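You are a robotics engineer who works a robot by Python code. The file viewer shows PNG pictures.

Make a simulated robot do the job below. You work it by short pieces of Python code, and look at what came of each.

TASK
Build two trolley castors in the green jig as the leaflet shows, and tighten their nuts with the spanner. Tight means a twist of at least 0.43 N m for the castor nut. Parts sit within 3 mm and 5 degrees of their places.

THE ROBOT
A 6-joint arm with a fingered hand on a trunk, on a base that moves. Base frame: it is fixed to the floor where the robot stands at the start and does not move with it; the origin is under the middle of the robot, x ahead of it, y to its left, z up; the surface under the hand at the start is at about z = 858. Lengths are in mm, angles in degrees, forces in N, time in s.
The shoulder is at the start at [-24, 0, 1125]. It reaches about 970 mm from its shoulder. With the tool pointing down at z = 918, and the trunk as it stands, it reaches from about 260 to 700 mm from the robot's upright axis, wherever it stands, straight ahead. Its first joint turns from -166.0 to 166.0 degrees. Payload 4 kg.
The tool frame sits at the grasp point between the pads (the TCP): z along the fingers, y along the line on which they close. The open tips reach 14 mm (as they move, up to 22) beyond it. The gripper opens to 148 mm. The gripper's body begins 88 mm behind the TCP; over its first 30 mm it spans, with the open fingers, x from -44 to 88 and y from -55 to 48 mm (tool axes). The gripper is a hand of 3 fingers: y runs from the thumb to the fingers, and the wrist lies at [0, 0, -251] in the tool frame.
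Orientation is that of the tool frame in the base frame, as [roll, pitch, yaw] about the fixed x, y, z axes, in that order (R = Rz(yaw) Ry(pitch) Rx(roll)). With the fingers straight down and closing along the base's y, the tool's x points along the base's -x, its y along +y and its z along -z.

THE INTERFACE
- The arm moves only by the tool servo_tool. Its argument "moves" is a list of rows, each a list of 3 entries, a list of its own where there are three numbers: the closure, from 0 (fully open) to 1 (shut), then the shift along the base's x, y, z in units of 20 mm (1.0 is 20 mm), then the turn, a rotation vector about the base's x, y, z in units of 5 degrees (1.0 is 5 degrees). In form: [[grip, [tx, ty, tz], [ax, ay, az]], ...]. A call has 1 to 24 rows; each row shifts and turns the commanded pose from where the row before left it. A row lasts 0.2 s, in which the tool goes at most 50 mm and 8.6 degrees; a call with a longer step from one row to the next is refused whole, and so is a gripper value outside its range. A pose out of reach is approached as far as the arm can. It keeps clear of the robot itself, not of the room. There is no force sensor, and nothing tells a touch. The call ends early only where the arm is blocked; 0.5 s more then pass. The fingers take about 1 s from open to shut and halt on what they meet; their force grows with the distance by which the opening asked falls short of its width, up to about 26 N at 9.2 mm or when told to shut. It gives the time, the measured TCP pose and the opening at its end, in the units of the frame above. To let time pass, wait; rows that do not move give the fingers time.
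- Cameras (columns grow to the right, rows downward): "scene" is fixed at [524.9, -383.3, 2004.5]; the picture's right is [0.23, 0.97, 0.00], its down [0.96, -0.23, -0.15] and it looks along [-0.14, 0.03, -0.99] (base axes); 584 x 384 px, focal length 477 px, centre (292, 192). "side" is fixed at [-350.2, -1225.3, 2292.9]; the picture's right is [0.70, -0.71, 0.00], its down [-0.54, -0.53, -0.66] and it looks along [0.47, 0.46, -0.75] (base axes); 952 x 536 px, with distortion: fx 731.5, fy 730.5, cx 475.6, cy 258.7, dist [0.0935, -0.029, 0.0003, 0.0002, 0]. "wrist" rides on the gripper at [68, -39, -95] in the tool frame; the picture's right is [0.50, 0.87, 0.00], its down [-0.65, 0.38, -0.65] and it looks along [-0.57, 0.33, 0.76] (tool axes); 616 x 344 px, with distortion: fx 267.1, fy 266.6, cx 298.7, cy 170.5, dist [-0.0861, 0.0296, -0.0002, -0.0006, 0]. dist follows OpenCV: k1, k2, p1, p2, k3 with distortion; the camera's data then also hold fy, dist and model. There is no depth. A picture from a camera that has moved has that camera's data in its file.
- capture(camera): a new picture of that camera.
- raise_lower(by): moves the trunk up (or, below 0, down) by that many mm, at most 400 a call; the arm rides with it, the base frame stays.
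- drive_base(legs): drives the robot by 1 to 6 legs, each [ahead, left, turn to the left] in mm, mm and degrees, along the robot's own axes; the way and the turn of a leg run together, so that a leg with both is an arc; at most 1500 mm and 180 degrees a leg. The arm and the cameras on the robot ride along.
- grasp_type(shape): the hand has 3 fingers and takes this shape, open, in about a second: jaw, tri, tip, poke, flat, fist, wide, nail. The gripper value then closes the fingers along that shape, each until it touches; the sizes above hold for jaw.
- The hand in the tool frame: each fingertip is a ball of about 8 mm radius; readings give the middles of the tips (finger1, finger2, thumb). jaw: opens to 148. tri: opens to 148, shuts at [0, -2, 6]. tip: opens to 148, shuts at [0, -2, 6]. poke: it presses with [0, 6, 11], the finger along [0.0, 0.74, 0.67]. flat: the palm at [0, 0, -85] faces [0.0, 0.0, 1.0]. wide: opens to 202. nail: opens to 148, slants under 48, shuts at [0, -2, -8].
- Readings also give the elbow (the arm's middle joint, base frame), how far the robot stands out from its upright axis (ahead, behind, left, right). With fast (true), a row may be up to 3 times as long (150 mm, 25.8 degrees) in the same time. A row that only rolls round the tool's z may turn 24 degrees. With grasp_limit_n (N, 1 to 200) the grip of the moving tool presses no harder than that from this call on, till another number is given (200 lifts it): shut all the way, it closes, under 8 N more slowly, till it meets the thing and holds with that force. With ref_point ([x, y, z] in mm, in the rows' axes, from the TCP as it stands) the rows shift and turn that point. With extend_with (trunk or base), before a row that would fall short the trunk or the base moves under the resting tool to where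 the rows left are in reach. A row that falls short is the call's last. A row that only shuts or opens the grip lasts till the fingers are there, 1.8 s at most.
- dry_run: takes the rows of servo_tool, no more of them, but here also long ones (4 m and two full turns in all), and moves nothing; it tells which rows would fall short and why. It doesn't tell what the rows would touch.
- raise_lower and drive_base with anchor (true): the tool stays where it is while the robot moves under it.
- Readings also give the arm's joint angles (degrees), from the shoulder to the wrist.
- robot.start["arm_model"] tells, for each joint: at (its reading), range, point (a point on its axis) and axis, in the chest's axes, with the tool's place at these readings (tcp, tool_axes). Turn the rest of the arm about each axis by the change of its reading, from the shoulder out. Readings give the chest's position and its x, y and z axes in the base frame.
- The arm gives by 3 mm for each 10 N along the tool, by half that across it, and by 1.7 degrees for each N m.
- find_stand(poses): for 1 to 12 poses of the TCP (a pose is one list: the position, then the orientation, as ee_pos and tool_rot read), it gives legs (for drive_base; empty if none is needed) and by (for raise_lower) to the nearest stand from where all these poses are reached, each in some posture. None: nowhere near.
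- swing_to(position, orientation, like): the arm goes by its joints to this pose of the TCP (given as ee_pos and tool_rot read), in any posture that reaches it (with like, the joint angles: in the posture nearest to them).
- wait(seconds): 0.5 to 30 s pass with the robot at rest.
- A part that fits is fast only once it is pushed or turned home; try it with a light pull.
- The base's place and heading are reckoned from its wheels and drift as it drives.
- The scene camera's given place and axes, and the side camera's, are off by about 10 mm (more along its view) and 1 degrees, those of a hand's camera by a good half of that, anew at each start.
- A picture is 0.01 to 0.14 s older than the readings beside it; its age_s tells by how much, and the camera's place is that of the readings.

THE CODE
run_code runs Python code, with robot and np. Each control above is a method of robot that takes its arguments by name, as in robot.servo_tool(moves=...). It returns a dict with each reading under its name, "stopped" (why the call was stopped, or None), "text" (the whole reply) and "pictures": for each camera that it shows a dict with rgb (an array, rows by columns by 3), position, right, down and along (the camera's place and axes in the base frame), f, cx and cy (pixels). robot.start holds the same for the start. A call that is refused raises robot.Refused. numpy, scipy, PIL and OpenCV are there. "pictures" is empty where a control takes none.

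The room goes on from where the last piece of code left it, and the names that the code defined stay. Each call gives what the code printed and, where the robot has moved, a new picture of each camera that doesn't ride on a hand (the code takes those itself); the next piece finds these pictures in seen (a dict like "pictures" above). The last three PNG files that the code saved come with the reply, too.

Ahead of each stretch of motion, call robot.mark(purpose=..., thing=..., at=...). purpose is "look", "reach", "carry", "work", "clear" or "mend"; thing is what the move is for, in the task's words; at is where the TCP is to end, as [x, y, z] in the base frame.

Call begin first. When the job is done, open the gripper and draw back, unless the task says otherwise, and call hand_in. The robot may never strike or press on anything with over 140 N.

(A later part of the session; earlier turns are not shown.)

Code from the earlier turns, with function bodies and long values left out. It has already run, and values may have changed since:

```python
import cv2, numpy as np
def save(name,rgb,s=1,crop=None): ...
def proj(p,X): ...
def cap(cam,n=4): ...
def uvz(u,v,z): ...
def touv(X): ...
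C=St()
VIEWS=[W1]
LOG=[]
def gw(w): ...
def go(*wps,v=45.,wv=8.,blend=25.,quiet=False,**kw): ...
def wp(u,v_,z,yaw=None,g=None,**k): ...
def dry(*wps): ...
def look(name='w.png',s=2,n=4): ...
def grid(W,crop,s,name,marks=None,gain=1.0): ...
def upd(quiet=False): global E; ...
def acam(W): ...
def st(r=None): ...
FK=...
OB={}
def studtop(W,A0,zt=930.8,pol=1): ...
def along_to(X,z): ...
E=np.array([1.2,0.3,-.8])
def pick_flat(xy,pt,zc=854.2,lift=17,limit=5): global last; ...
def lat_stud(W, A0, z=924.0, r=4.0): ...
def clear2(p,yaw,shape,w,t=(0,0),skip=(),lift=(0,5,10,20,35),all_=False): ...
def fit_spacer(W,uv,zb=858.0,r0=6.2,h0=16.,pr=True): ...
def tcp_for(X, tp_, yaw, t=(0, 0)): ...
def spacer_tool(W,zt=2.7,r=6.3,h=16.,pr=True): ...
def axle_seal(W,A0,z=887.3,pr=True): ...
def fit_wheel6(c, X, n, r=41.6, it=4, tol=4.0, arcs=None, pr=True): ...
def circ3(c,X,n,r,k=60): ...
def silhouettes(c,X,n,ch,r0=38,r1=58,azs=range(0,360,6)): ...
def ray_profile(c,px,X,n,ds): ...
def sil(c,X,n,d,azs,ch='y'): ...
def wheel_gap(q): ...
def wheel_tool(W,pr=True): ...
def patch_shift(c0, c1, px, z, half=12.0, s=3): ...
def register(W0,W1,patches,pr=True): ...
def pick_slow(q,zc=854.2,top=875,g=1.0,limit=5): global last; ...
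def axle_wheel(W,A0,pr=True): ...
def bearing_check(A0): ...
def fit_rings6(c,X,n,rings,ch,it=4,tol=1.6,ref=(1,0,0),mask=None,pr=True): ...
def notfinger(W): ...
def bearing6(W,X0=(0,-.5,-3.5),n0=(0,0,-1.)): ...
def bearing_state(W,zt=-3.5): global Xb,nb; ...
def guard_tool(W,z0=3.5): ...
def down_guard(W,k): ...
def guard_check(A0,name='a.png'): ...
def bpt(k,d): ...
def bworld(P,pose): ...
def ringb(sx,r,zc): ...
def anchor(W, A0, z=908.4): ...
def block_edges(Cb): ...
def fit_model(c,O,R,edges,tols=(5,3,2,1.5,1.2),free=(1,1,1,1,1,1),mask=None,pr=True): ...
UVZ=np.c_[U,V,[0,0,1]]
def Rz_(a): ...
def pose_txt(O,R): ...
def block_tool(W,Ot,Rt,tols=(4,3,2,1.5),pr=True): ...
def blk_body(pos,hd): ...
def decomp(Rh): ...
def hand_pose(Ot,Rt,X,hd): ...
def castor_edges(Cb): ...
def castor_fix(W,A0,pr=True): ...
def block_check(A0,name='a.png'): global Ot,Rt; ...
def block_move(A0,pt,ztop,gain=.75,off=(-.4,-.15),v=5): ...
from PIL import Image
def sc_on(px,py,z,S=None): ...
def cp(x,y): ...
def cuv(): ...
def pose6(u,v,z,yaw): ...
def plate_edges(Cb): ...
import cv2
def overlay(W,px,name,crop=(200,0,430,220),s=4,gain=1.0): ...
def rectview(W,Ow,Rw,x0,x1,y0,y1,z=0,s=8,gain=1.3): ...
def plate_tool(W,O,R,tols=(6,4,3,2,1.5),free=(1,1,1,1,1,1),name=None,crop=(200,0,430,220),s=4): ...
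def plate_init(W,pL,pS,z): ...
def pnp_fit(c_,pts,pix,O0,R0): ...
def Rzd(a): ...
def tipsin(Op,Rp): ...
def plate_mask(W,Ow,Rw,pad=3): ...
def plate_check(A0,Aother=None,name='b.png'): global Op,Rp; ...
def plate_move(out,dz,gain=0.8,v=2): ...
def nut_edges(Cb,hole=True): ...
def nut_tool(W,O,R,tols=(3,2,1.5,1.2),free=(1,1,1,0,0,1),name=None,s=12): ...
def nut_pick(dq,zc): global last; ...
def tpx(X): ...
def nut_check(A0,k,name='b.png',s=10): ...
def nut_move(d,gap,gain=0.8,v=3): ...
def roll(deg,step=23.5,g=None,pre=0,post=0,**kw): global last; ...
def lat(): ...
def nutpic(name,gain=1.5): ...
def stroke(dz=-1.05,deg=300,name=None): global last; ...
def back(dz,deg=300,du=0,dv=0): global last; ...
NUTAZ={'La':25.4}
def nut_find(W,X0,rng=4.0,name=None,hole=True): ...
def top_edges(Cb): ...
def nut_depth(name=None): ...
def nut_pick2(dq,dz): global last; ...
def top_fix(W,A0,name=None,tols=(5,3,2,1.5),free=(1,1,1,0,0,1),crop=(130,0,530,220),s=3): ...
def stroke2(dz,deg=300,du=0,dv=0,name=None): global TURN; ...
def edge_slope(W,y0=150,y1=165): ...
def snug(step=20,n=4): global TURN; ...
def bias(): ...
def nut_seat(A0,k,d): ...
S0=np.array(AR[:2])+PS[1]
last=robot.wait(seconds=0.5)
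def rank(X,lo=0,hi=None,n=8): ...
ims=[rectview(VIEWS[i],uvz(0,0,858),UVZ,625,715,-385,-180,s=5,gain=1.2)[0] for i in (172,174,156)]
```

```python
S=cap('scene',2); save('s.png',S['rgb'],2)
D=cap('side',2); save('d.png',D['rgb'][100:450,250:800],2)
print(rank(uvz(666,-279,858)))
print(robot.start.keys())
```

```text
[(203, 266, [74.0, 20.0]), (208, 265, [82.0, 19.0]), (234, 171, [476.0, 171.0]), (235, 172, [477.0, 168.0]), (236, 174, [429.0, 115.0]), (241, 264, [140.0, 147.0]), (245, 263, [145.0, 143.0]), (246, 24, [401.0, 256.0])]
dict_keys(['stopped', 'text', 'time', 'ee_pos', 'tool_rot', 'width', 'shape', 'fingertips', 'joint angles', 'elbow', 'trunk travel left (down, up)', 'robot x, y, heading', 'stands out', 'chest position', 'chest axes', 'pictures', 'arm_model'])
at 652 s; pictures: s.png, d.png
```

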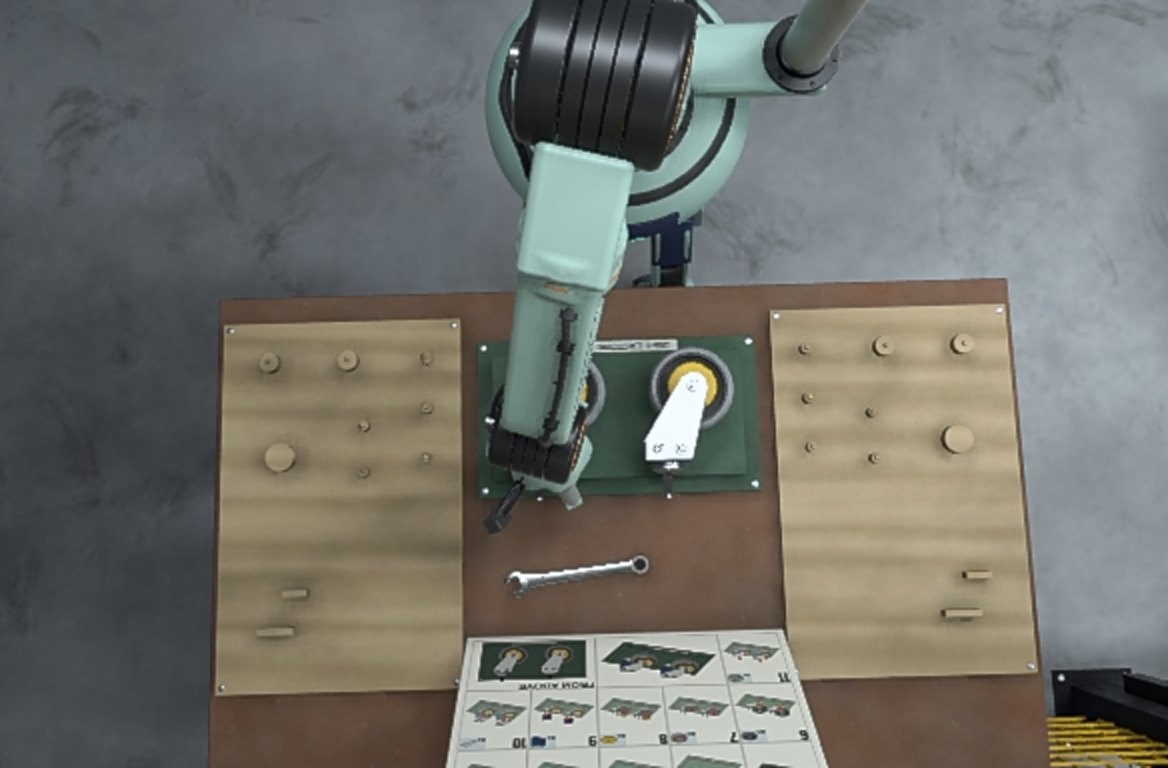

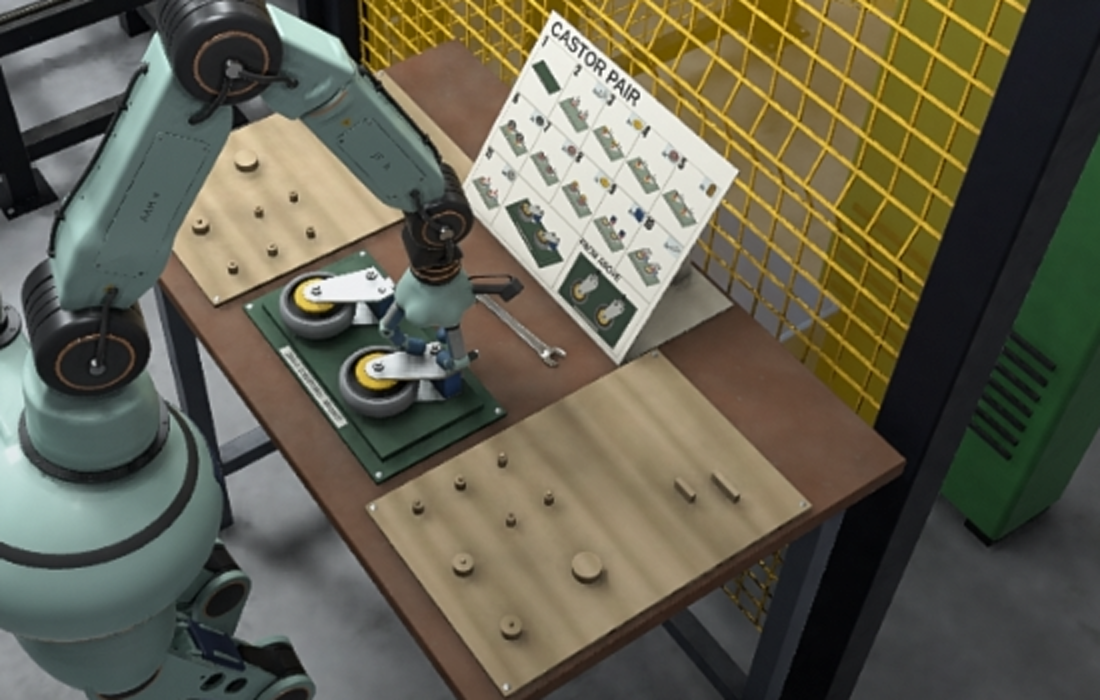

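```python
ims=[]
for i in (156,171,174,264,266,267):
    im,f=rectview(VIEWS[i],uvz(668,-279,857),UVZ@Rzd(90),-100,100,-25,25,z=0,s=6,gain=1.0)
    cv2.putText(im,str(i),(30,40),0,.8,(0,255,0),2)
    ims.append(im)
    c_,_,_=acam(VIEWS[i]); print(i,touv(np.array(c_['position'])).round(1))
Image.fromarray(np.vstack(ims[:3])).save('a.png');Image.fromarray(np.vstack(ims[3:])).save('b.png')
save('c.png',VIEWS[171]['rgb'],2)
print(robot.start['arm_model'])
```

```text
156 [ 510.1 -103.6 1014.7]
171 [ 488.9 -263.7 1010.2]
174 [ 522.2 -266.2 1045.3]
264 [ 524.1 -383.6 1022.3]
266 [ 573.5 -369.5 1015. ]
267 [ 596.6 -343.9 1014.5]
{'at': [18.46, 4.52, 0.0, 92.19, 2.48, 76.07, -108.9], 'range': [[-164.0, 164.0], [-84.0, 118.0], [0.0, 0.0], [2.0, 147.0], [-164.0, 164.0], [-115.0, 115.0], [-172.0, 172.0]], 'point': [[30.0, 0.0, -167.5], [30.0, 0.0, 0.0], [38.4, -2.8, 112.0], [93.9, -21.3, 370.2], [202.3, -57.5, 395.1], [423.7, -131.4, 367.7], [433.0, -131.4, 298.3]], 'axis': [[0.0, 0.0, -1.0], [0.3166, 0.9486, 0.0], [0.0, 0.0, 0.0], [0.3166, 0.9486, 0.0], [0.9421, -0.3144, -0.1168], [0.3211, 0.9461, 0.043], [0.1327, 0.0, -0.9912]], 'slides': [False, False, False, False, False, False, False], 'tcp': [457.0, -131.4, 119.2], 'tool_axes': [[-0.9912, 0.0, -0.1327], [0.0, 1.0, 0.0], [0.1327, 0.0, -0.9912]]}
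at 652 s; pictures: a.png, b.png, c.png
```

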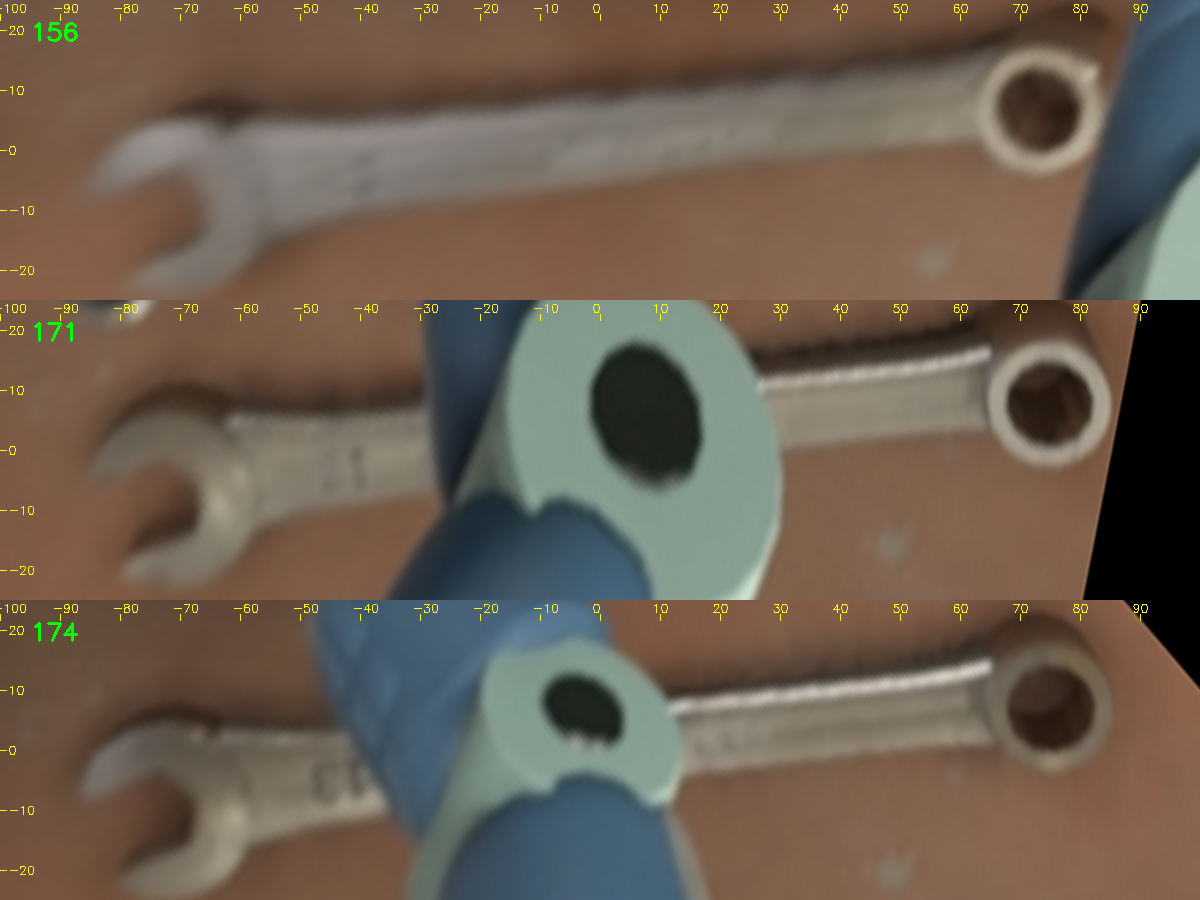

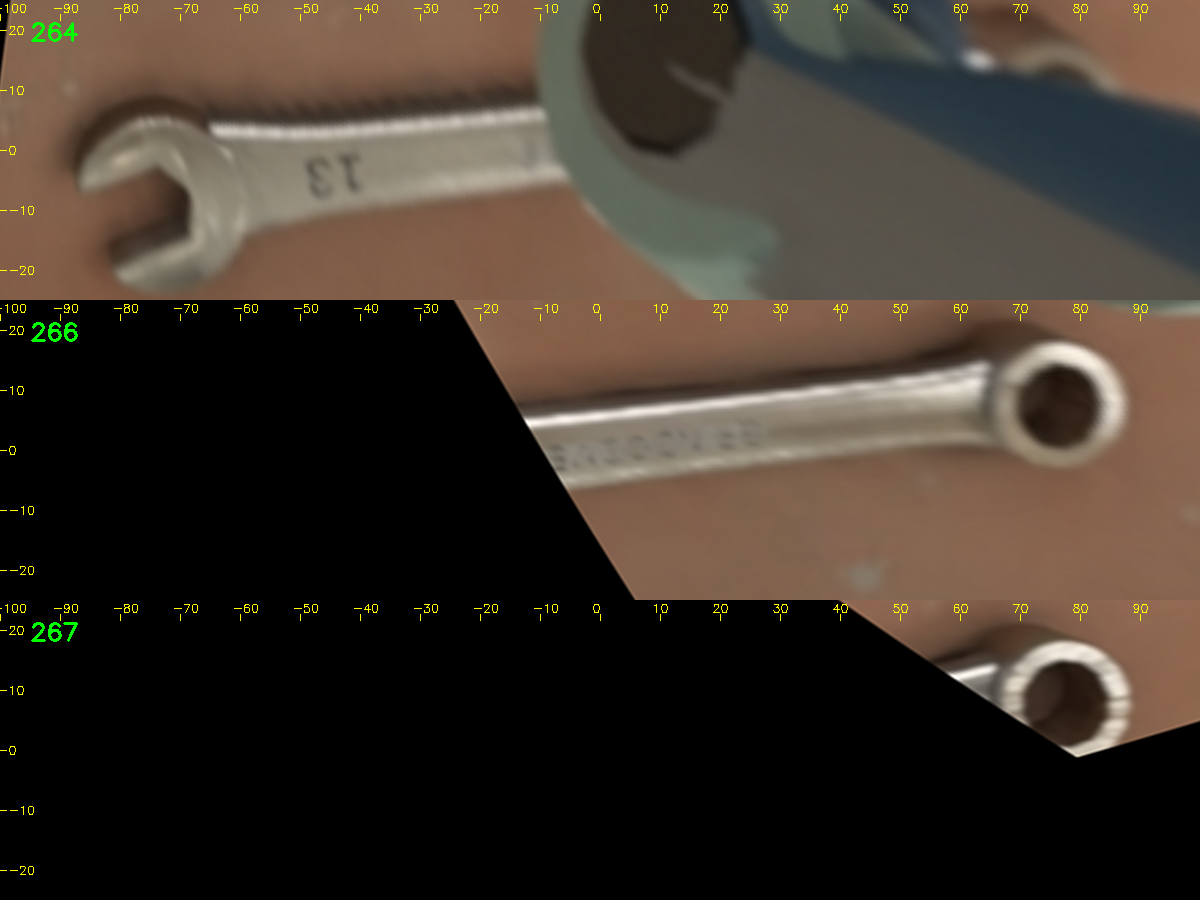

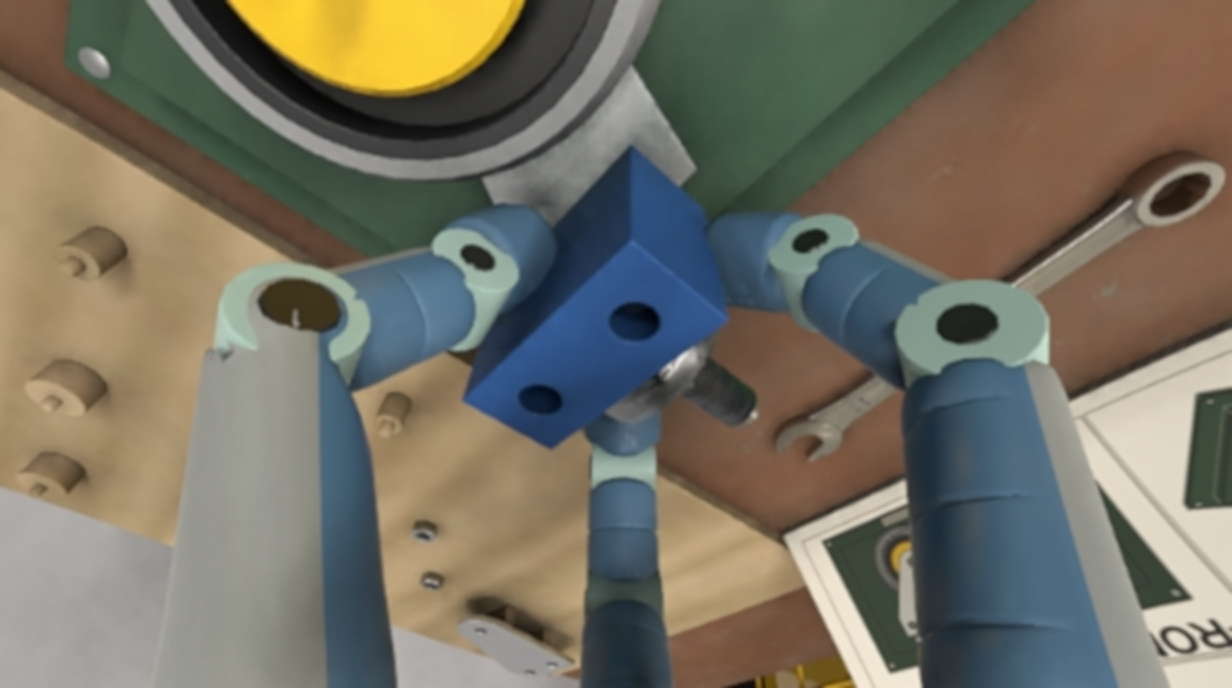

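```python
ims=[]
for i in (267,266,171,174):
    im,f=rectview(VIEWS[i],uvz(658.9,-204.3,859.2),UVZ@Rzd(90),-15,15,-15,15,z=0,s=14,gain=1.5)
    cv2.putText(im,str(i),(30,40),0,.8,(0,255,0),2); ims.append(im)
for i in (264,265):
    im,f=rectview(VIEWS[i],uvz(678,-352,855.5),UVZ@Rzd(90),-15,15,-15,15,z=0,s=14,gain=1.3)
    cv2.putText(im,str(i),(30,40),0,.8,(0,255,0),2); ims.append(im)
Image.fromarray(np.vstack([np.hstack(ims[:3]),np.hstack(ims[3:])])).save('a.png')
W=look('w.png')
for k in FK: print(k,FK[k])
print([ (n,o) for n,o in OB.items()][:60])
```

```text
view 268
jaw ([0, 30, 60, 78, 148], [[8, 6, 27, -8, 48, -33], [22, 4, 39, -11, 58, -38], [38, 5.5, 53, -12, 66, -42], [47, 6, 58, -14, 68, -44], [82, 6, 79, -17, 68, -47]])
nail ([0, 26, 48, 72, 148], [[8, -8, 29, -17, 54, -40], [21, -8, 42, -17, 64, -42], [32, -8, 53, -17, 72, -44], [43, 5.5, 56, -13, 70, -44], [82, 6, 79, -17, 68, -47]])
[('peg0', ('c', 406.3, 5.7, 6.8, 850, 873)), ('pin0', ('c', 406.3, 5.7, 2.5, 850, 878.5)), ('peg1', ('c', 466, 3, 7, 850, 873)), ('pin1', ('c', 466, 3, 3, 850, 879)), ('peg2', ('c', 526, 3, 6, 850, 873)), ('pin2', ('c', 526, 3, 3, 850, 879)), ('peg3', ('c', 485, 78.6, 5.5, 850, 873)), ('pin3', ('c', 485, 78.6, 3, 850, 879)), ('peg4', ('c', 541, 77, 5.5, 850, 873)), ('pin4', ('c', 541, 77, 3, 850, 879)), ('peg5', ('c', 406.5, -454.5, 6.8, 850, 873)), ('pin5', ('c', 406.5, -454.5, 2.5, 850, 878.5)), ('peg6', ('c', 465.6, -454, 6.8, 850, 873)), ('pin6', ('c', 465.6, -454, 2.5, 850, 878.5)), ('peg7', ('c', 527, -455, 6, 850, 873)), ('pin7', ('c', 527, -455, 3, 850, 879)), ('peg8', ('c', 488.5, -528.6, 5.5, 850, 873)), ('pin8', ('c', 488.5, -528.6, 2.5, 850, 878.5)), ('peg9', ('c', 541, -529, 5.5, 850, 873)), ('pin9', ('c', 541, -529, 3, 850, 879)), ('y3p', ('c', 407, 98, 11.5, 850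, 873.5)), ('y4p', ('c', 404, 195, 7, 850, 877)), ('y2p', ('c', 407, -550, 11.5, 850, 873.5)), ('y1p', ('c', 405, -644, 7, 850, 877)), ('Ra', ('c', np.float64(456.8), np.float64(-291.1), 7.5, 850, 931)), ('Rl', ('c', np.float64(528.8), np.float64(-307.1), 7.5, 850, 931)), ('Rs', ('c', np.float64(528.8620769627992), np.float64(-334.8370680830448), 4, 850, 921.5)), ('La', ('c', np.float64(456.6), np.float64(-141.2), 7.5, 850, 931)), ('Ll', ('c', np.float64(528.6), np.float64(-157.2), 7.5, 850, 931)), ('Ls', ('c', np.float64(528.6968245146231), np.float64(-185.0784423044037), 4, 850, 921.5)), ('y2pin', ('c', 407, -550, 3, 850, 878)), ('y3pin', ('c', 407, 98, 3, 850, 878)), ('gR', ('c', np.float64(456.86207696279916), np.float64(-290.8370680830448), 28, 850, 878.3)), ('gL', ('c', np.float64(456.69682451462313), np.float64(-141.0784423044037), 28, 850, 878.3)), ('sR', ('c', np.float64(456.5), np.float64(-291.0), 11, 870, 887.5)), ('sL', ('c', np.float64(456.8), np.float64(-141.2), 11, 870, 887.5)), ('spLa', ('c', np.float64(456.8), np.float64(-141.2), 6.3, 870, 903.5)), ('spRa', ('c', np.float64(456.5), np.float64(-291.0), 6.3, 870, 903.5)), ('wpR', ('c', 520, -625, 12, 850, 878)), ('wR', ('c', np.float64(456.8), np.float64(-291.1), 50, 880, 908.5)), ('wpL', ('c', 522, 179, 12, 850, 878)), ('wL', ('c', np.float64(456.6), np.float64(-141.2), 50, 880, 908.5)), ('gR2', ('c', np.float64(456.8), np.float64(-291.1), 28, 908, 916)), ('gL2', ('c', np.float64(456.6), np.float64(-141.2), 28, 908, 916)), ('bL', ('b', np.float64(528.6), np.float64(-171.2), 12, 26.3, 0, 873, 915)), ('bLd', ('b', np.float64(547.6), np.float64(-171.2), 8, 19, 0, 875, 913)), ('bLs', ('b', np.float64(568.6), np.float64(-171.2), 15, 5, 0, 889, 899)), ('bR', ('b', np.float64(528.8), np.float64(-321.1), 12, 26.3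, 0, 873, 915)), ('bRd', ('b', np.float64(547.8), np.float64(-321.1), 8, 19, 0, 875, 913)), ('bRs', ('b', np.float64(568.8), np.float64(-321.1), 15, 5, 0, 889, 899)), ('barR1', ('b', 682, -610.5, 4, 14.5, 0, 850, 873)), ('barR2', ('b', 725, -631, 4, 22.5, 0, 850, 873)), ('cR', ('b', np.float64(494.8), np.float64(-311.1), 52, 27, -20, 915, 920.2)), ('cL', ('b', np.float64(494.6), np.float64(-161.2), 52, 27, -20, 915, 920.2)), ('barL1', ('b', 682, 189.5, 4, 14.5, 0, 850, 873)), ('barL2', ('b', 725, 169, 4, 22.5, 0, 850, 873))]
at 652 s; pictures: a.png, w.png
```

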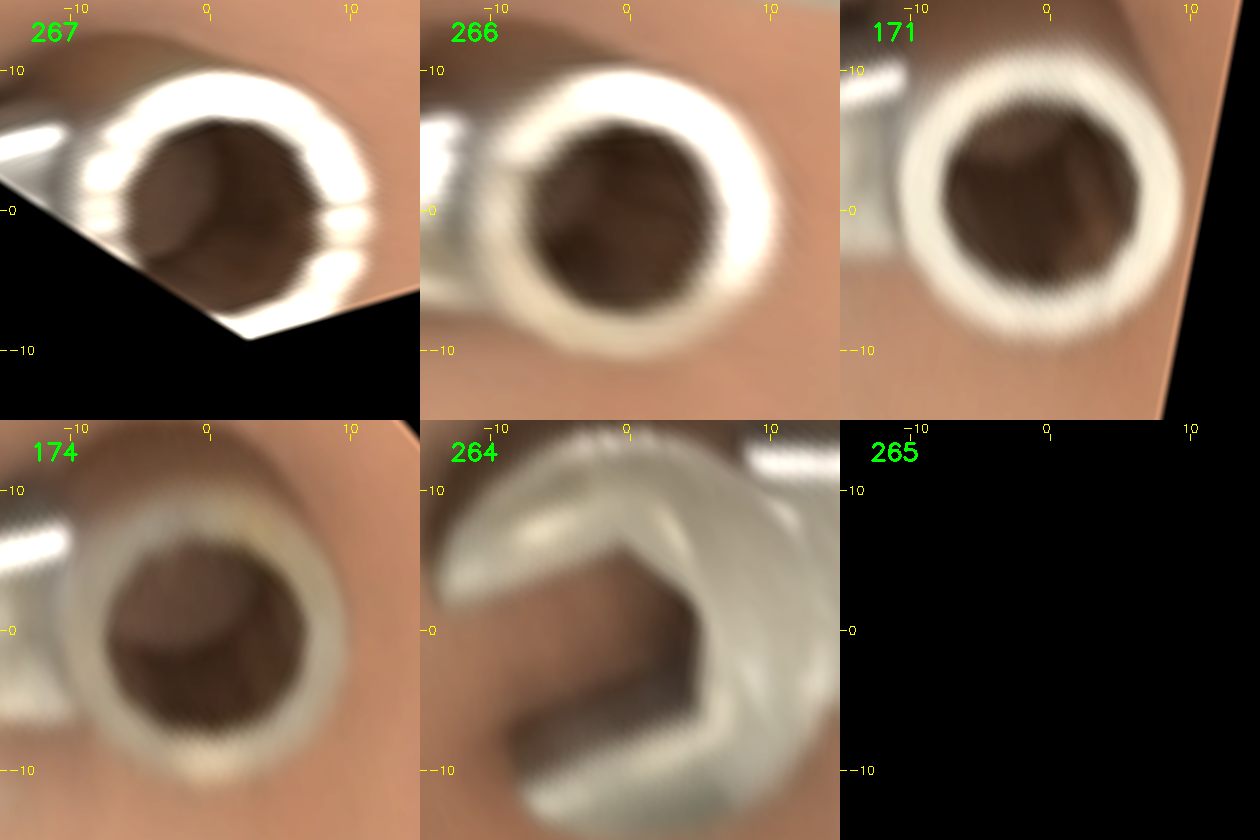

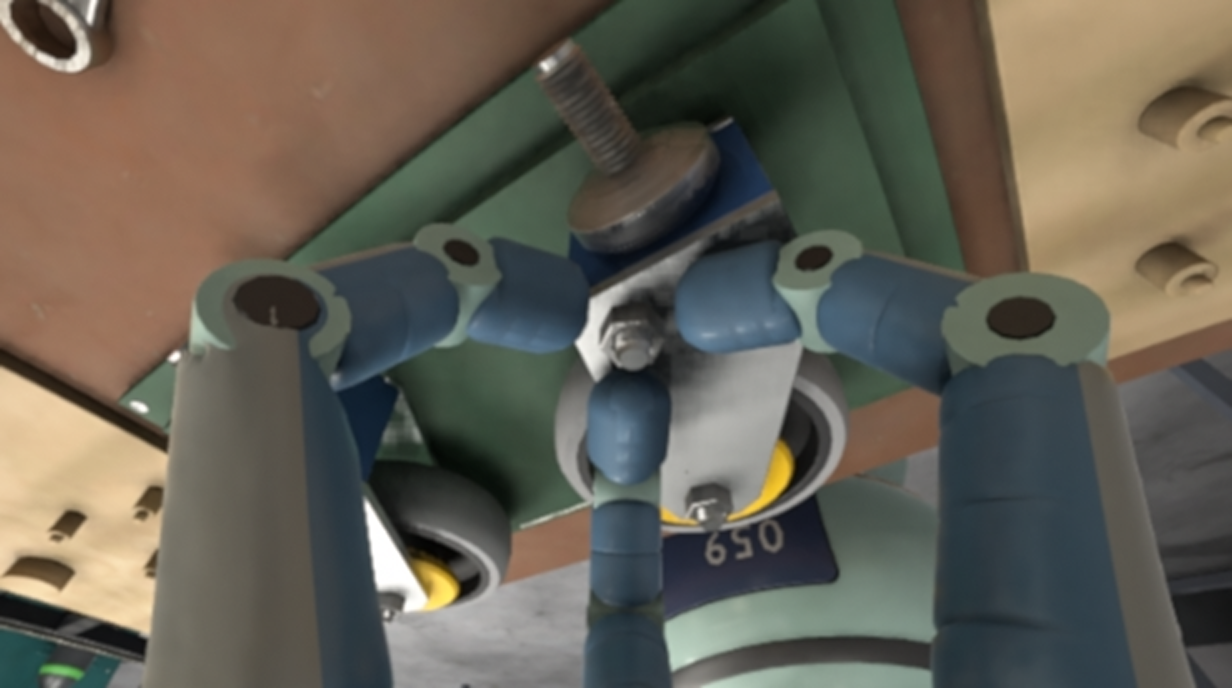

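```python
print(len(LOG))
prev=None
for i,(p,yaw,g,r) in enumerate(LOG):
    e=touv(np.array(r['ee_pos'])-p); T=np.array(r['fingertips'])
    if prev is not None and abs(e[2]-prev[2])>3.0:
        for j in (i-1,i):
            p2,y2,g2,r2=LOG[j]; T=np.array(r2['fingertips'])
            print(j,r2['shape'],'g%.2f'%g2,touv(r2['ee_pos']).round(1),'e',touv(np.array(r2['ee_pos'])-p2).round(1),'r',np.hypot(T[:,0],T[:,1]).round(1),'z',T[:,2])
        print()
    prev=e
print(last['text'])
```

```text
323
0 jaw g0.00 [ 657.2 -224.1 1009.7] e [ 2.2  0.9 -0.3] r [82.1 81.2 81.3] z [6.7 6.2 5.3]
1 jaw g0.59 [ 715.6 -468.2  996.2] e [ 0.6  1.8 -3.8] r [37.9 38.1 43.3] z [6.4 6.  6.2]

4 jaw g0.47 [ 740.  -473.   873.3] e [-0.9  1.7 -3.4] r [46.9 45.8 46.3] z [6.7 5.7 5.5]
5 jaw g1.00 [ 740.8 -474.1  878.9] e [-0.1  0.6  2.2] r [28.7 28.9 29.4] z [4.3 4.1 3.9]

5 jaw g1.00 [ 740.8 -474.1  878.9] e [-0.1  0.6  2.2] r [28.7 28.9 29.4] z [4.3 4.1 3.9]
6 jaw g0.49 [ 741.3 -474.   874.4] e [ 0.4  0.7 -2.3] r [46.7 45.4 46.3] z [5.9 6.1 5.9]

6 jaw g0.49 [ 741.3 -474.   874.4] e [ 0.4  0.7 -2.3] r [46.7 45.4 46.3] z [5.9 6.1 5.9]
7 jaw g0.49 [ 739.9 -472.5  873.1] e [2.  1.6 1.1] r [45.7 45.4 46.3] z [6.2 6.1 5.9]

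17 nail g0.50 [ 735.4 -460.9  885.2] e [ 3.8 -0.6 -0.2] r [45.2 44.7 43.8] z [5.6 6.3 6. ]
18 nail g0.50 [ 731.4 -460.2  873. ] e [ 1.4 -2.1  4. ] r [45.2 44.9 46. ] z [5.6 5.1 5.5]

21 nail g0.54 [ 730.1 -457.5  876.9] e [ 0.9  0.  -1.1] r [42.8 42.1 41.5] z [4.  2.7 3.1]
22 nail g0.54 [ 730.8 -457.5  870.3] e [1.6 0.1 2.8] r [42.8 42.1 41.5] z [4.  2.7 3.1]

22 nail g0.54 [ 730.8 -457.5  870.3] e [1.6 0.1 2.8] r [42.8 42.1 41.5] z [4.  2.7 3.1]
23 nail g0.71 [ 727.6 -453.2  866.9] e [-1.6  4.3 10.9] r [38.  24.3 31.8] z [ 2.  -1.   0.4]

23 nail g0.71 [ 727.6 -453.2  866.9] e [-1.6  4.3 10.9] r [38.  24.3 31.8] z [ 2.  -1.   0.4]
24 nail g0.71 [ 729.7 -457.7  872.7] e [ 0.5 -0.2 -0.3] r [31.7 21.8 33.4] z [-1.9 -3.9  1.1]

24 nail g0.71 [ 729.7 -457.7  872.7] e [ 0.5 -0.2 -0.3] r [31.7 21.8 33.4] z [-1.9 -3.9  1.1]
25 nail g0.53 [ 730.7 -457.2  877.3] e [1.5 0.4 3.3] r [32.6 41.5 42. ] z [1.9 3.8 4.9]

25 nail g0.53 [ 730.7 -457.2  877.3] e [1.5 0.4 3.3] r [32.6 41.5 42. ] z [1.9 3.8 4.9]
26 nail g0.81 [ 736.2 -440.3  943.6] e [-0.8 -0.3 -1.4] r [24.4 24.8 26.7] z [-8.6 -7.4 -8.3]

34 nail g0.82 [762.7  22.5 937.3] e [ 1.3 -0.7  0.7] r [20.5 20.6 20.6] z [-7.8 -8.3 -7.8]
35 nail g0.82 [764.2  22.9 893.3] e [ 1.4 -1.4 -2.3] r [20.5 20.6 20.6] z [-7.8 -8.3 -7.8]

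45 jaw g0.65 [405.5 100.4 898.8] e [-0.3 -0.  -2.3] r [33.8 32.6 33.8] z [6.4 6.  4.7]
46 jaw g0.65 [ 456.3 -142.8  963.4] e [ 0.7 -0.6  1.3] r [32.8 32.6 34.8] z [4.2 6.  5.6]

63 nail g0.78 [ 584.7 -462.   874. ] e [1.2 0.5 0. ] r [23.9 23.2 24.2] z [-7.8 -7.7 -7.8]
64 nail g0.78 [ 584.8 -461.9  857.7] e [1.3 0.6 3.7] r [23.9 24.4 24.2] z [-7.8 -7.3 -7.8]

74 nail g1.00 [627.4  46.3 856.4] e [1.4 0.9 1.7] r [17.9 17.9 18.1] z [-8.5 -8.6 -9.2]
75 nail g1.00 [627.1  46.  870.1] e [ 1.   0.5 -1.6] r [10.2 10.7 13.1] z [-9.5 -9.7 -9.5]

76 nail g0.79 [627.1  45.9 870. ] e [ 1.1  0.4 -1.7] r [23.2 22.6 24.2] z [-8.  -7.3 -7.6]
77 nail g0.79 [626.8  45.4 858. ] e [ 0.7 -0.4  3.8] r [22.9 22.8 23. ] z [-9.5 -8.5 -8.7]

84 nail g0.81 [ 457.  -140.3  884.2] e [0.8 1.3 1.7] r [21.7 21.3 22.2] z [-8.1 -8.  -7.8]
85 nail g0.81 [400.8  45.7 948. ] e [ 3.3  0.7 -2. ] r [22.3 21.3 22.2] z [-7.8 -8.  -7.8]

104 jaw g0.83 [ 456.4 -288.4  904.4] e [ 1.1  1.6 -0.6] r [20.5 20.3 19.7] z [5.2 6.3 5.9]
105 jaw g0.18 [ 521.2 -622.3  924.6] e [2.2 0.7 2.6] r [67.7 69.3 68.9] z [6.7 6.3 5.9]

115 jaw g0.41 [ 457.9 -292.2  899.9] e [2.  0.5 2.4] r [55.2 52.8 54.9] z [6.2 6.2 5.9]
116 jaw g0.41 [ 455.4 -292.1  899.7] e [-0.5  0.6  6.2] r [55.2 52.8 54.9] z [6.2 6.2 5.9]

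116 jaw g0.41 [ 455.4 -292.1  899.7] e [-0.5  0.6  6.2] r [55.2 52.8 54.9] z [6.2 6.2 5.9]
117 jaw g0.22 [ 455.5 -291.6  899.8] e [-0.4  1.1  0.3] r [65.4 65.4 66.6] z [6.3 6.1 6.2]

123 jaw g0.41 [ 460.7 -142.7  916.6] e [ 1.8 -0.1 -2.4] r [52.  52.1 57.8] z [5.2 6.8 6.4]
124 jaw g0.41 [ 460.6 -141.   898.8] e [2.  1.6 4.3] r [52.  51.7 57.8] z [5.2 6.3 6.4]

124 jaw g0.41 [ 460.6 -141.   898.8] e [2.  1.6 4.3] r [52.  51.7 57.8] z [5.2 6.3 6.4]
125 jaw g0.22 [ 459.6 -141.7  899.3] e [ 1.   0.9 -0.2] r [65.2 65.5 65.9] z [6.5 6.2 6.1]

127 nail g0.79 [646.3  94.8 878.5] e [ 1.3 -1.2 -1.5] r [24.  23.7 25.1] z [-8.  -8.1 -8.2]
128 nail g0.79 [648.   98.  857.3] e [2.3 0.8 3.1] r [23.7 23.3 23.6] z [-9.3 -9.3 -8.7]

129 nail g1.00 [648.1  98.  857.6] e [2.4 0.8 3.4] r [16.7 17.3 16.5] z [-7.9 -7.5 -8.1]
130 nail g1.00 [648.3  98.4 872.5] e [ 2.5  1.1 -2.5] r [14.6 16.3 16.2] z [ -8.4  -8.4 -10.3]

137 nail g0.81 [ 391.9 -468.7  868.6] e [ 0.6  0.8 -0.4] r [22.3 22.4 22.6] z [-7.6 -7.5 -8.3]
138 nail g0.81 [ 392.4 -470.8  857.5] e [ 1.  -1.1  3.1] r [21.1 21.9 21.1] z [-8.9 -8.9 -8.8]

139 nail g1.00 [ 392.5 -468.7  857.7] e [1.1 1.  3.3] r [17.2 17.2 16.8] z [-7.6 -8.2 -7.9]
140 nail g1.00 [ 389.6 -469.9  880.8] e [-0.8  0.8 -1.2] r [15.9 15.  16. ] z [-8.  -8.5 -7.9]

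186 jaw g0.66 [ 480.2 -503.8  878.9] e [ 2.8  2.3 -2.2] r [32.1 34.2 33.6] z [5.2 5.6 6.2]
187 jaw g0.66 [ 423.4 -548.   883.4] e [2.6 1.5 1.7] r [38.6 21.9 32.4] z [5.5 1.9 5.8]

187 jaw g0.66 [ 423.4 -548.   883.4] e [2.6 1.5 1.7] r [38.6 21.9 32.4] z [5.5 1.9 5.8]
188 jaw g0.66 [ 364.1 -592.9  879.9] e [-0.2 -0.2 -2.4] r [33.9 33.9 33. ] z [5.2 6.3 5.9]

246 nail g1.00 [ 456.5 -139.5  929.1] e [ 2.9 -2.6 -0.7] r [11.4 11.6 12. ] z [-8.9 -9.1 -9.3]
247 nail g0.85 [ 455.7 -139.7  926. ] e [ 2.2 -2.8 -3.8] r [17.4 18.5 17.8] z [-7.7 -8.8 -8. ]

247 nail g0.85 [ 455.7 -139.7  926. ] e [ 2.2 -2.8 -3.8] r [17.4 18.5 17.8] z [-7.7 -8.8 -8. ]
248 nail g0.85 [ 455.4 -140.4  927.7] e [ 1.9 -3.5 -0.5] r [17.4 19.3 17.8] z [-7.7 -7.5 -8. ]

294 nail g1.00 [ 456.2 -291.2  929. ] e [ 1.1 -2.9 -1. ] r [11.3 11.7 12.4] z [-8.5 -8.1 -8.8]
295 nail g0.85 [ 455.7 -289.9  924.8] e [ 0.7 -1.5 -5.2] r [18.4 19.  19. ] z [-7.9 -7.6 -7.7]

time: 652.3
ee_pos: [455.2, -407.7, 921.0]
tool_rot: [179.9, 0.3, -76.3]
width: 22.1
shape: nail
fingertips: [[16.9, 9.0, -7.8], [-15.7, 10.5, -8.4], [0.1, -18.2, -8.7]]
joint angles: [14.1, 16.7, 0.0, 126.0, 3.9, 30.2, 137.1]
elbow: [276.8, -308.5, 1452.8]
joints allow a turn about the tool's z of: [30.0, -310.0]
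trunk travel left (down, up): [-275.0, 42.0]
robot x, y, heading: [127.4, -243.2, -11.6]
stands out: [448.0, 278.0, 355.0, 260.0]
chest position: [72.9, -233.5, 1128.7]
chest axes: [[0.9701, -0.2035, -0.1322], [0.2053, 0.9787, 0.0], [0.1294, -0.0271, 0.9912]]
at 652 s; pictures: none, as the robot has not moved
```

```python
robot.mark(purpose='reach',thing='spanner',at=list(uvz(665,-292,850)))
wps=[wp(527.3,-304.6,962,-76,gw(24),v=20,b=12),wp(640,-298,950,-90,gw(38),v=40,b=30),wp(665,-298,887,-94,gw(38),v=25)]
dry(*wps)
go(*wps)
W=look('w.png'); upd()
im,f=rectview(W,uvz(670,-291.5,856),UVZ@Rzd(-82.3),-100,85,-30,30,z=0,s=6,gain=1.1); Image.fromarray(im).save('a.png')
```

```text
7 every row is in reach
fingertips at the last pose, as now bent (base frame): [[581.0, -446.0, 887.0], [582.0, -413.0, 888.0], [610.0, -431.0, 889.0]]
t654.2 uvz [ 668.6 -300.9  877.5] err [ 3.6 -2.9 -9.5] yaw -94.0 rerr [ 0. -0.  0.] w 35.9 J6 160.9 tips [[24.3, 13.2, -8.1], [-24.3, 14.2, -8.4], [0.0, -27.3, -8.1]]
view 269
true [ 668.4  -300.21  877.14] E [ 3.4  -2.21 -9.86] cam-ee [-0.3  1.3 -0.7] rot [ 0.06 -0.1  -0.11]
at 654 s; pictures: scene, side, w.png, a.png
```

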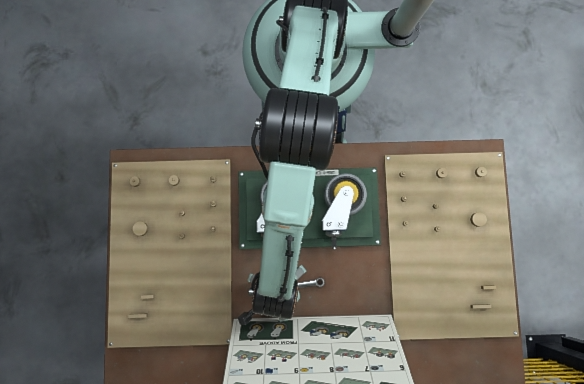

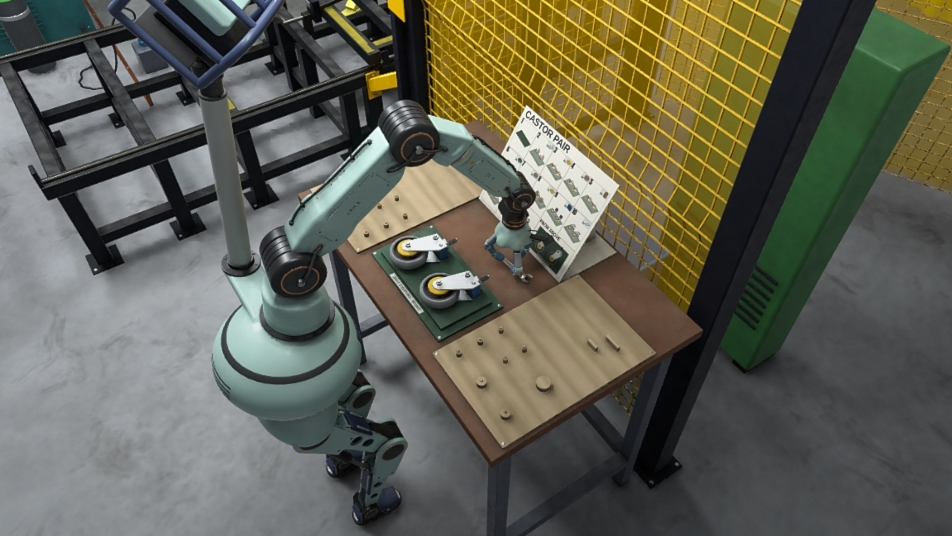

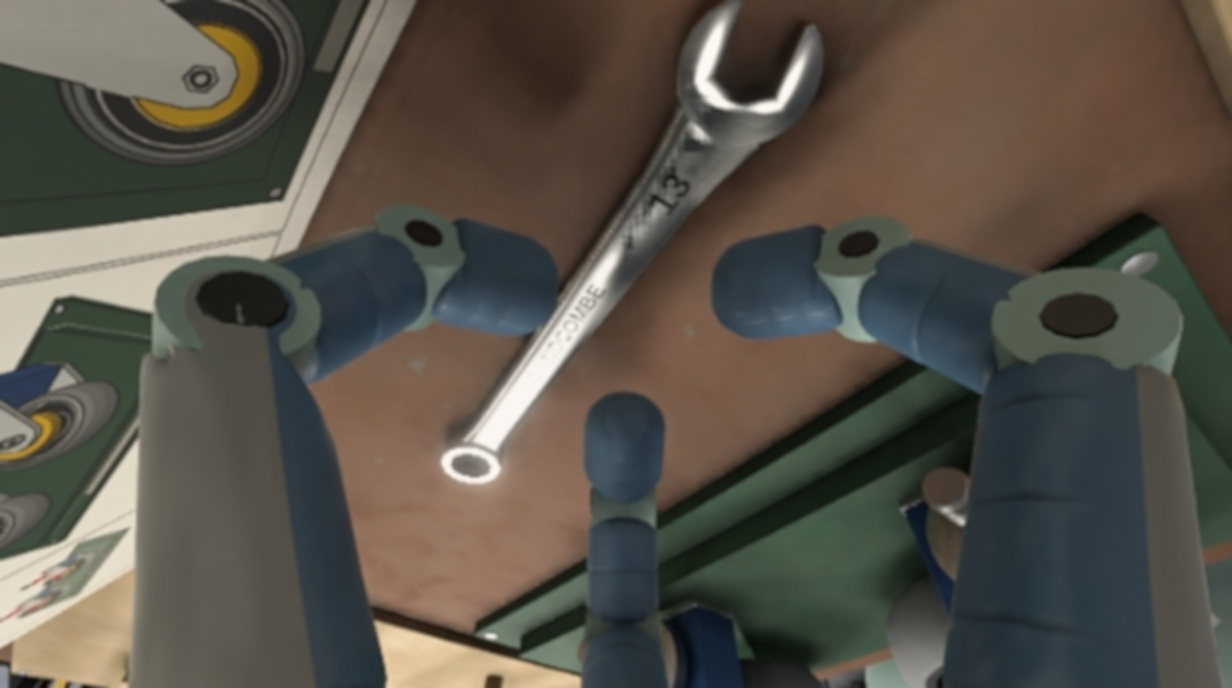

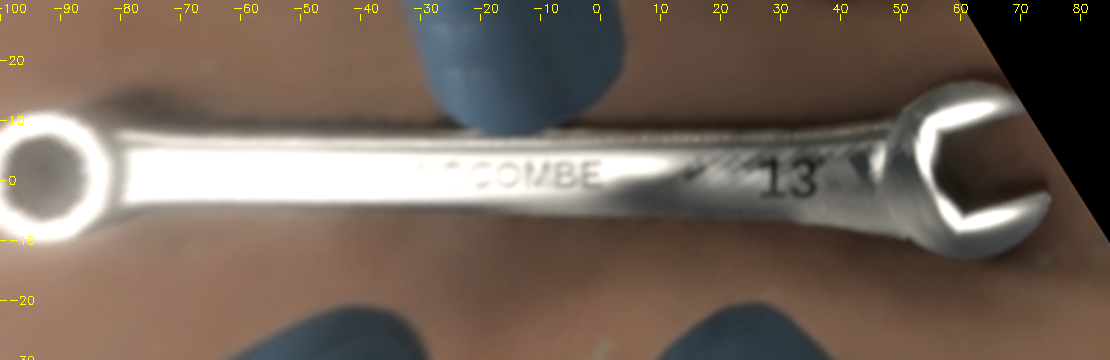

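```python
W269=W
im,f=rectview(W,uvz(670,-291.5,855.5),UVZ@Rzd(-82.3),20,80,-20,22,z=0,s=20,gain=1.1); Image.fromarray(im).save('a.png')
im,f=rectview(VIEWS[264],uvz(670,-291.5,855.5),UVZ@Rzd(-82.3),20,80,-20,22,z=0,s=20,gain=1.3); Image.fromarray(im).save('b.png')
grid(W,(200,90,350,250),7,'c.png')
print(touv(np.array(acam(W)[0]['position'])))
```

```text
[ 720.32447077 -356.46243305  971.27743637]
at 654 s; pictures: a.png, b.png, c.png
```

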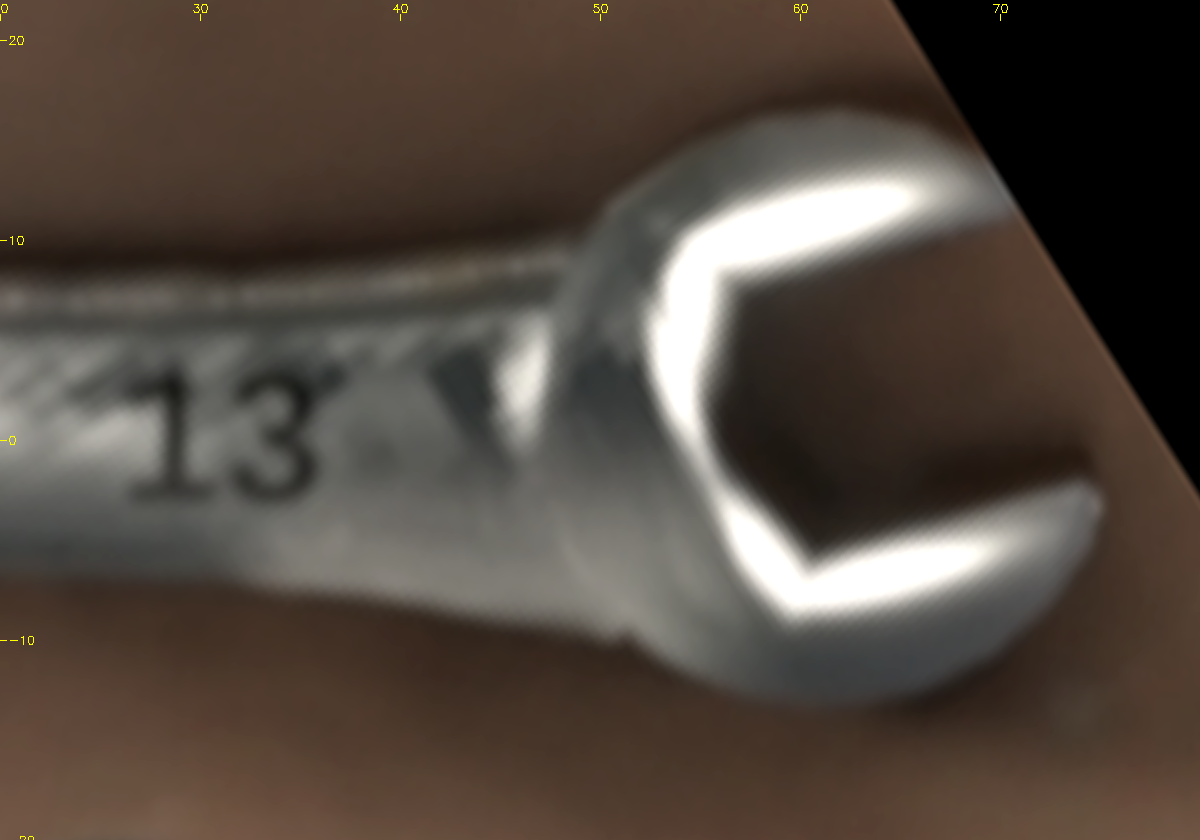

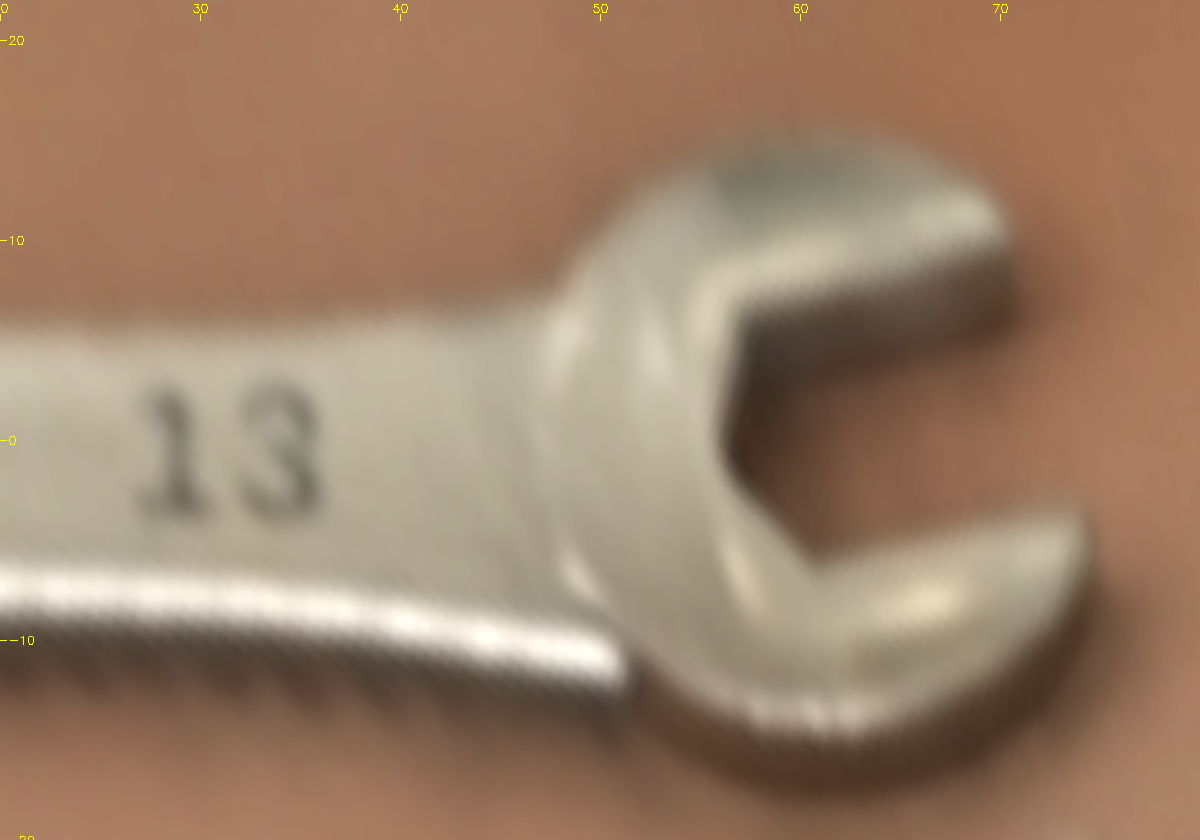

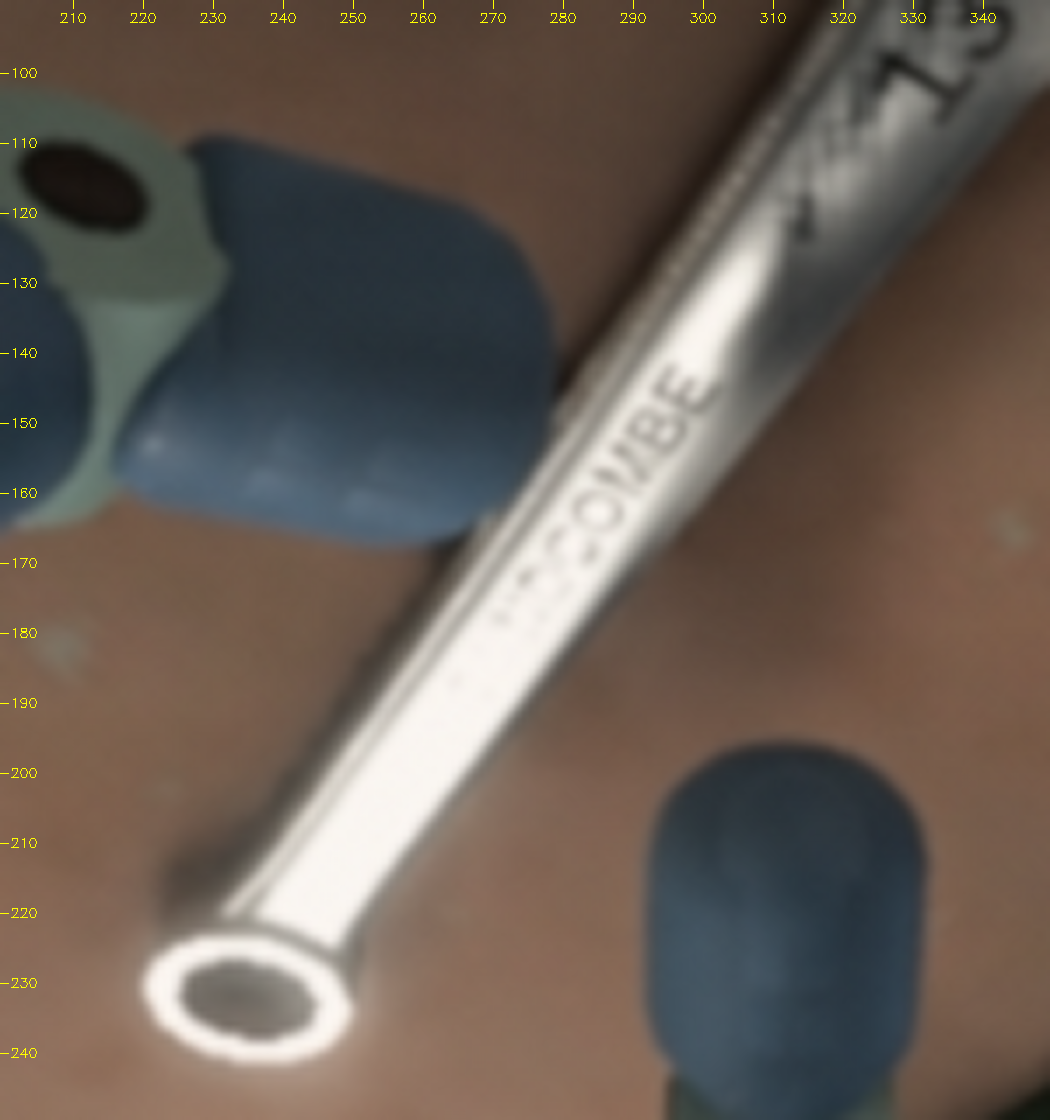

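```python
tg=np.array([665.8,-291.1,853.0])
q=tg-E
go(wp(q[0],q[1],q[2]+8,-94,gw(38),v=14,b=4),wp(*q,-94,gw(38),v=6))
W=look('w.png'); upd()
def toolrect(W,z,x0=-100,x1=85,y0=-30,y1=30,s=6,gain=1.1):
    # view rectified in the tool's frame: x along tool x, y = -tool y, height z = -tool z
    c_,p_,R_=acam(W); Rw=R_@np.diag([1,-1,-1.])
    return rectview(W,p_,Rw,x0,x1,y0,y1,z=z,s=s,gain=gain)
im,f=toolrect(W,855.2-(touv(C.p)+E)[2]); Image.fromarray(im).save('a.png')
```

```text
t655.1 uvz [ 664.9 -290.7  854.9] err [ 2.5 -1.8 -8. ] yaw -94.0 rerr [ 0.01 -0.1  -0.  ] w 35.9 J6 161.9 tips [[24.3, 13.2, -8.1], [-24.3, 14.2, -8.4], [0.0, -27.3, -8.1]]
view 270
true [ 664.9  -289.86  854.33] E [ 2.5  -0.97 -8.53] cam-ee [-0.1  1.7 -1.1] rot [ 0.13 -0.22  0.02]
at 655 s; pictures: scene, side, w.png, a.png
```

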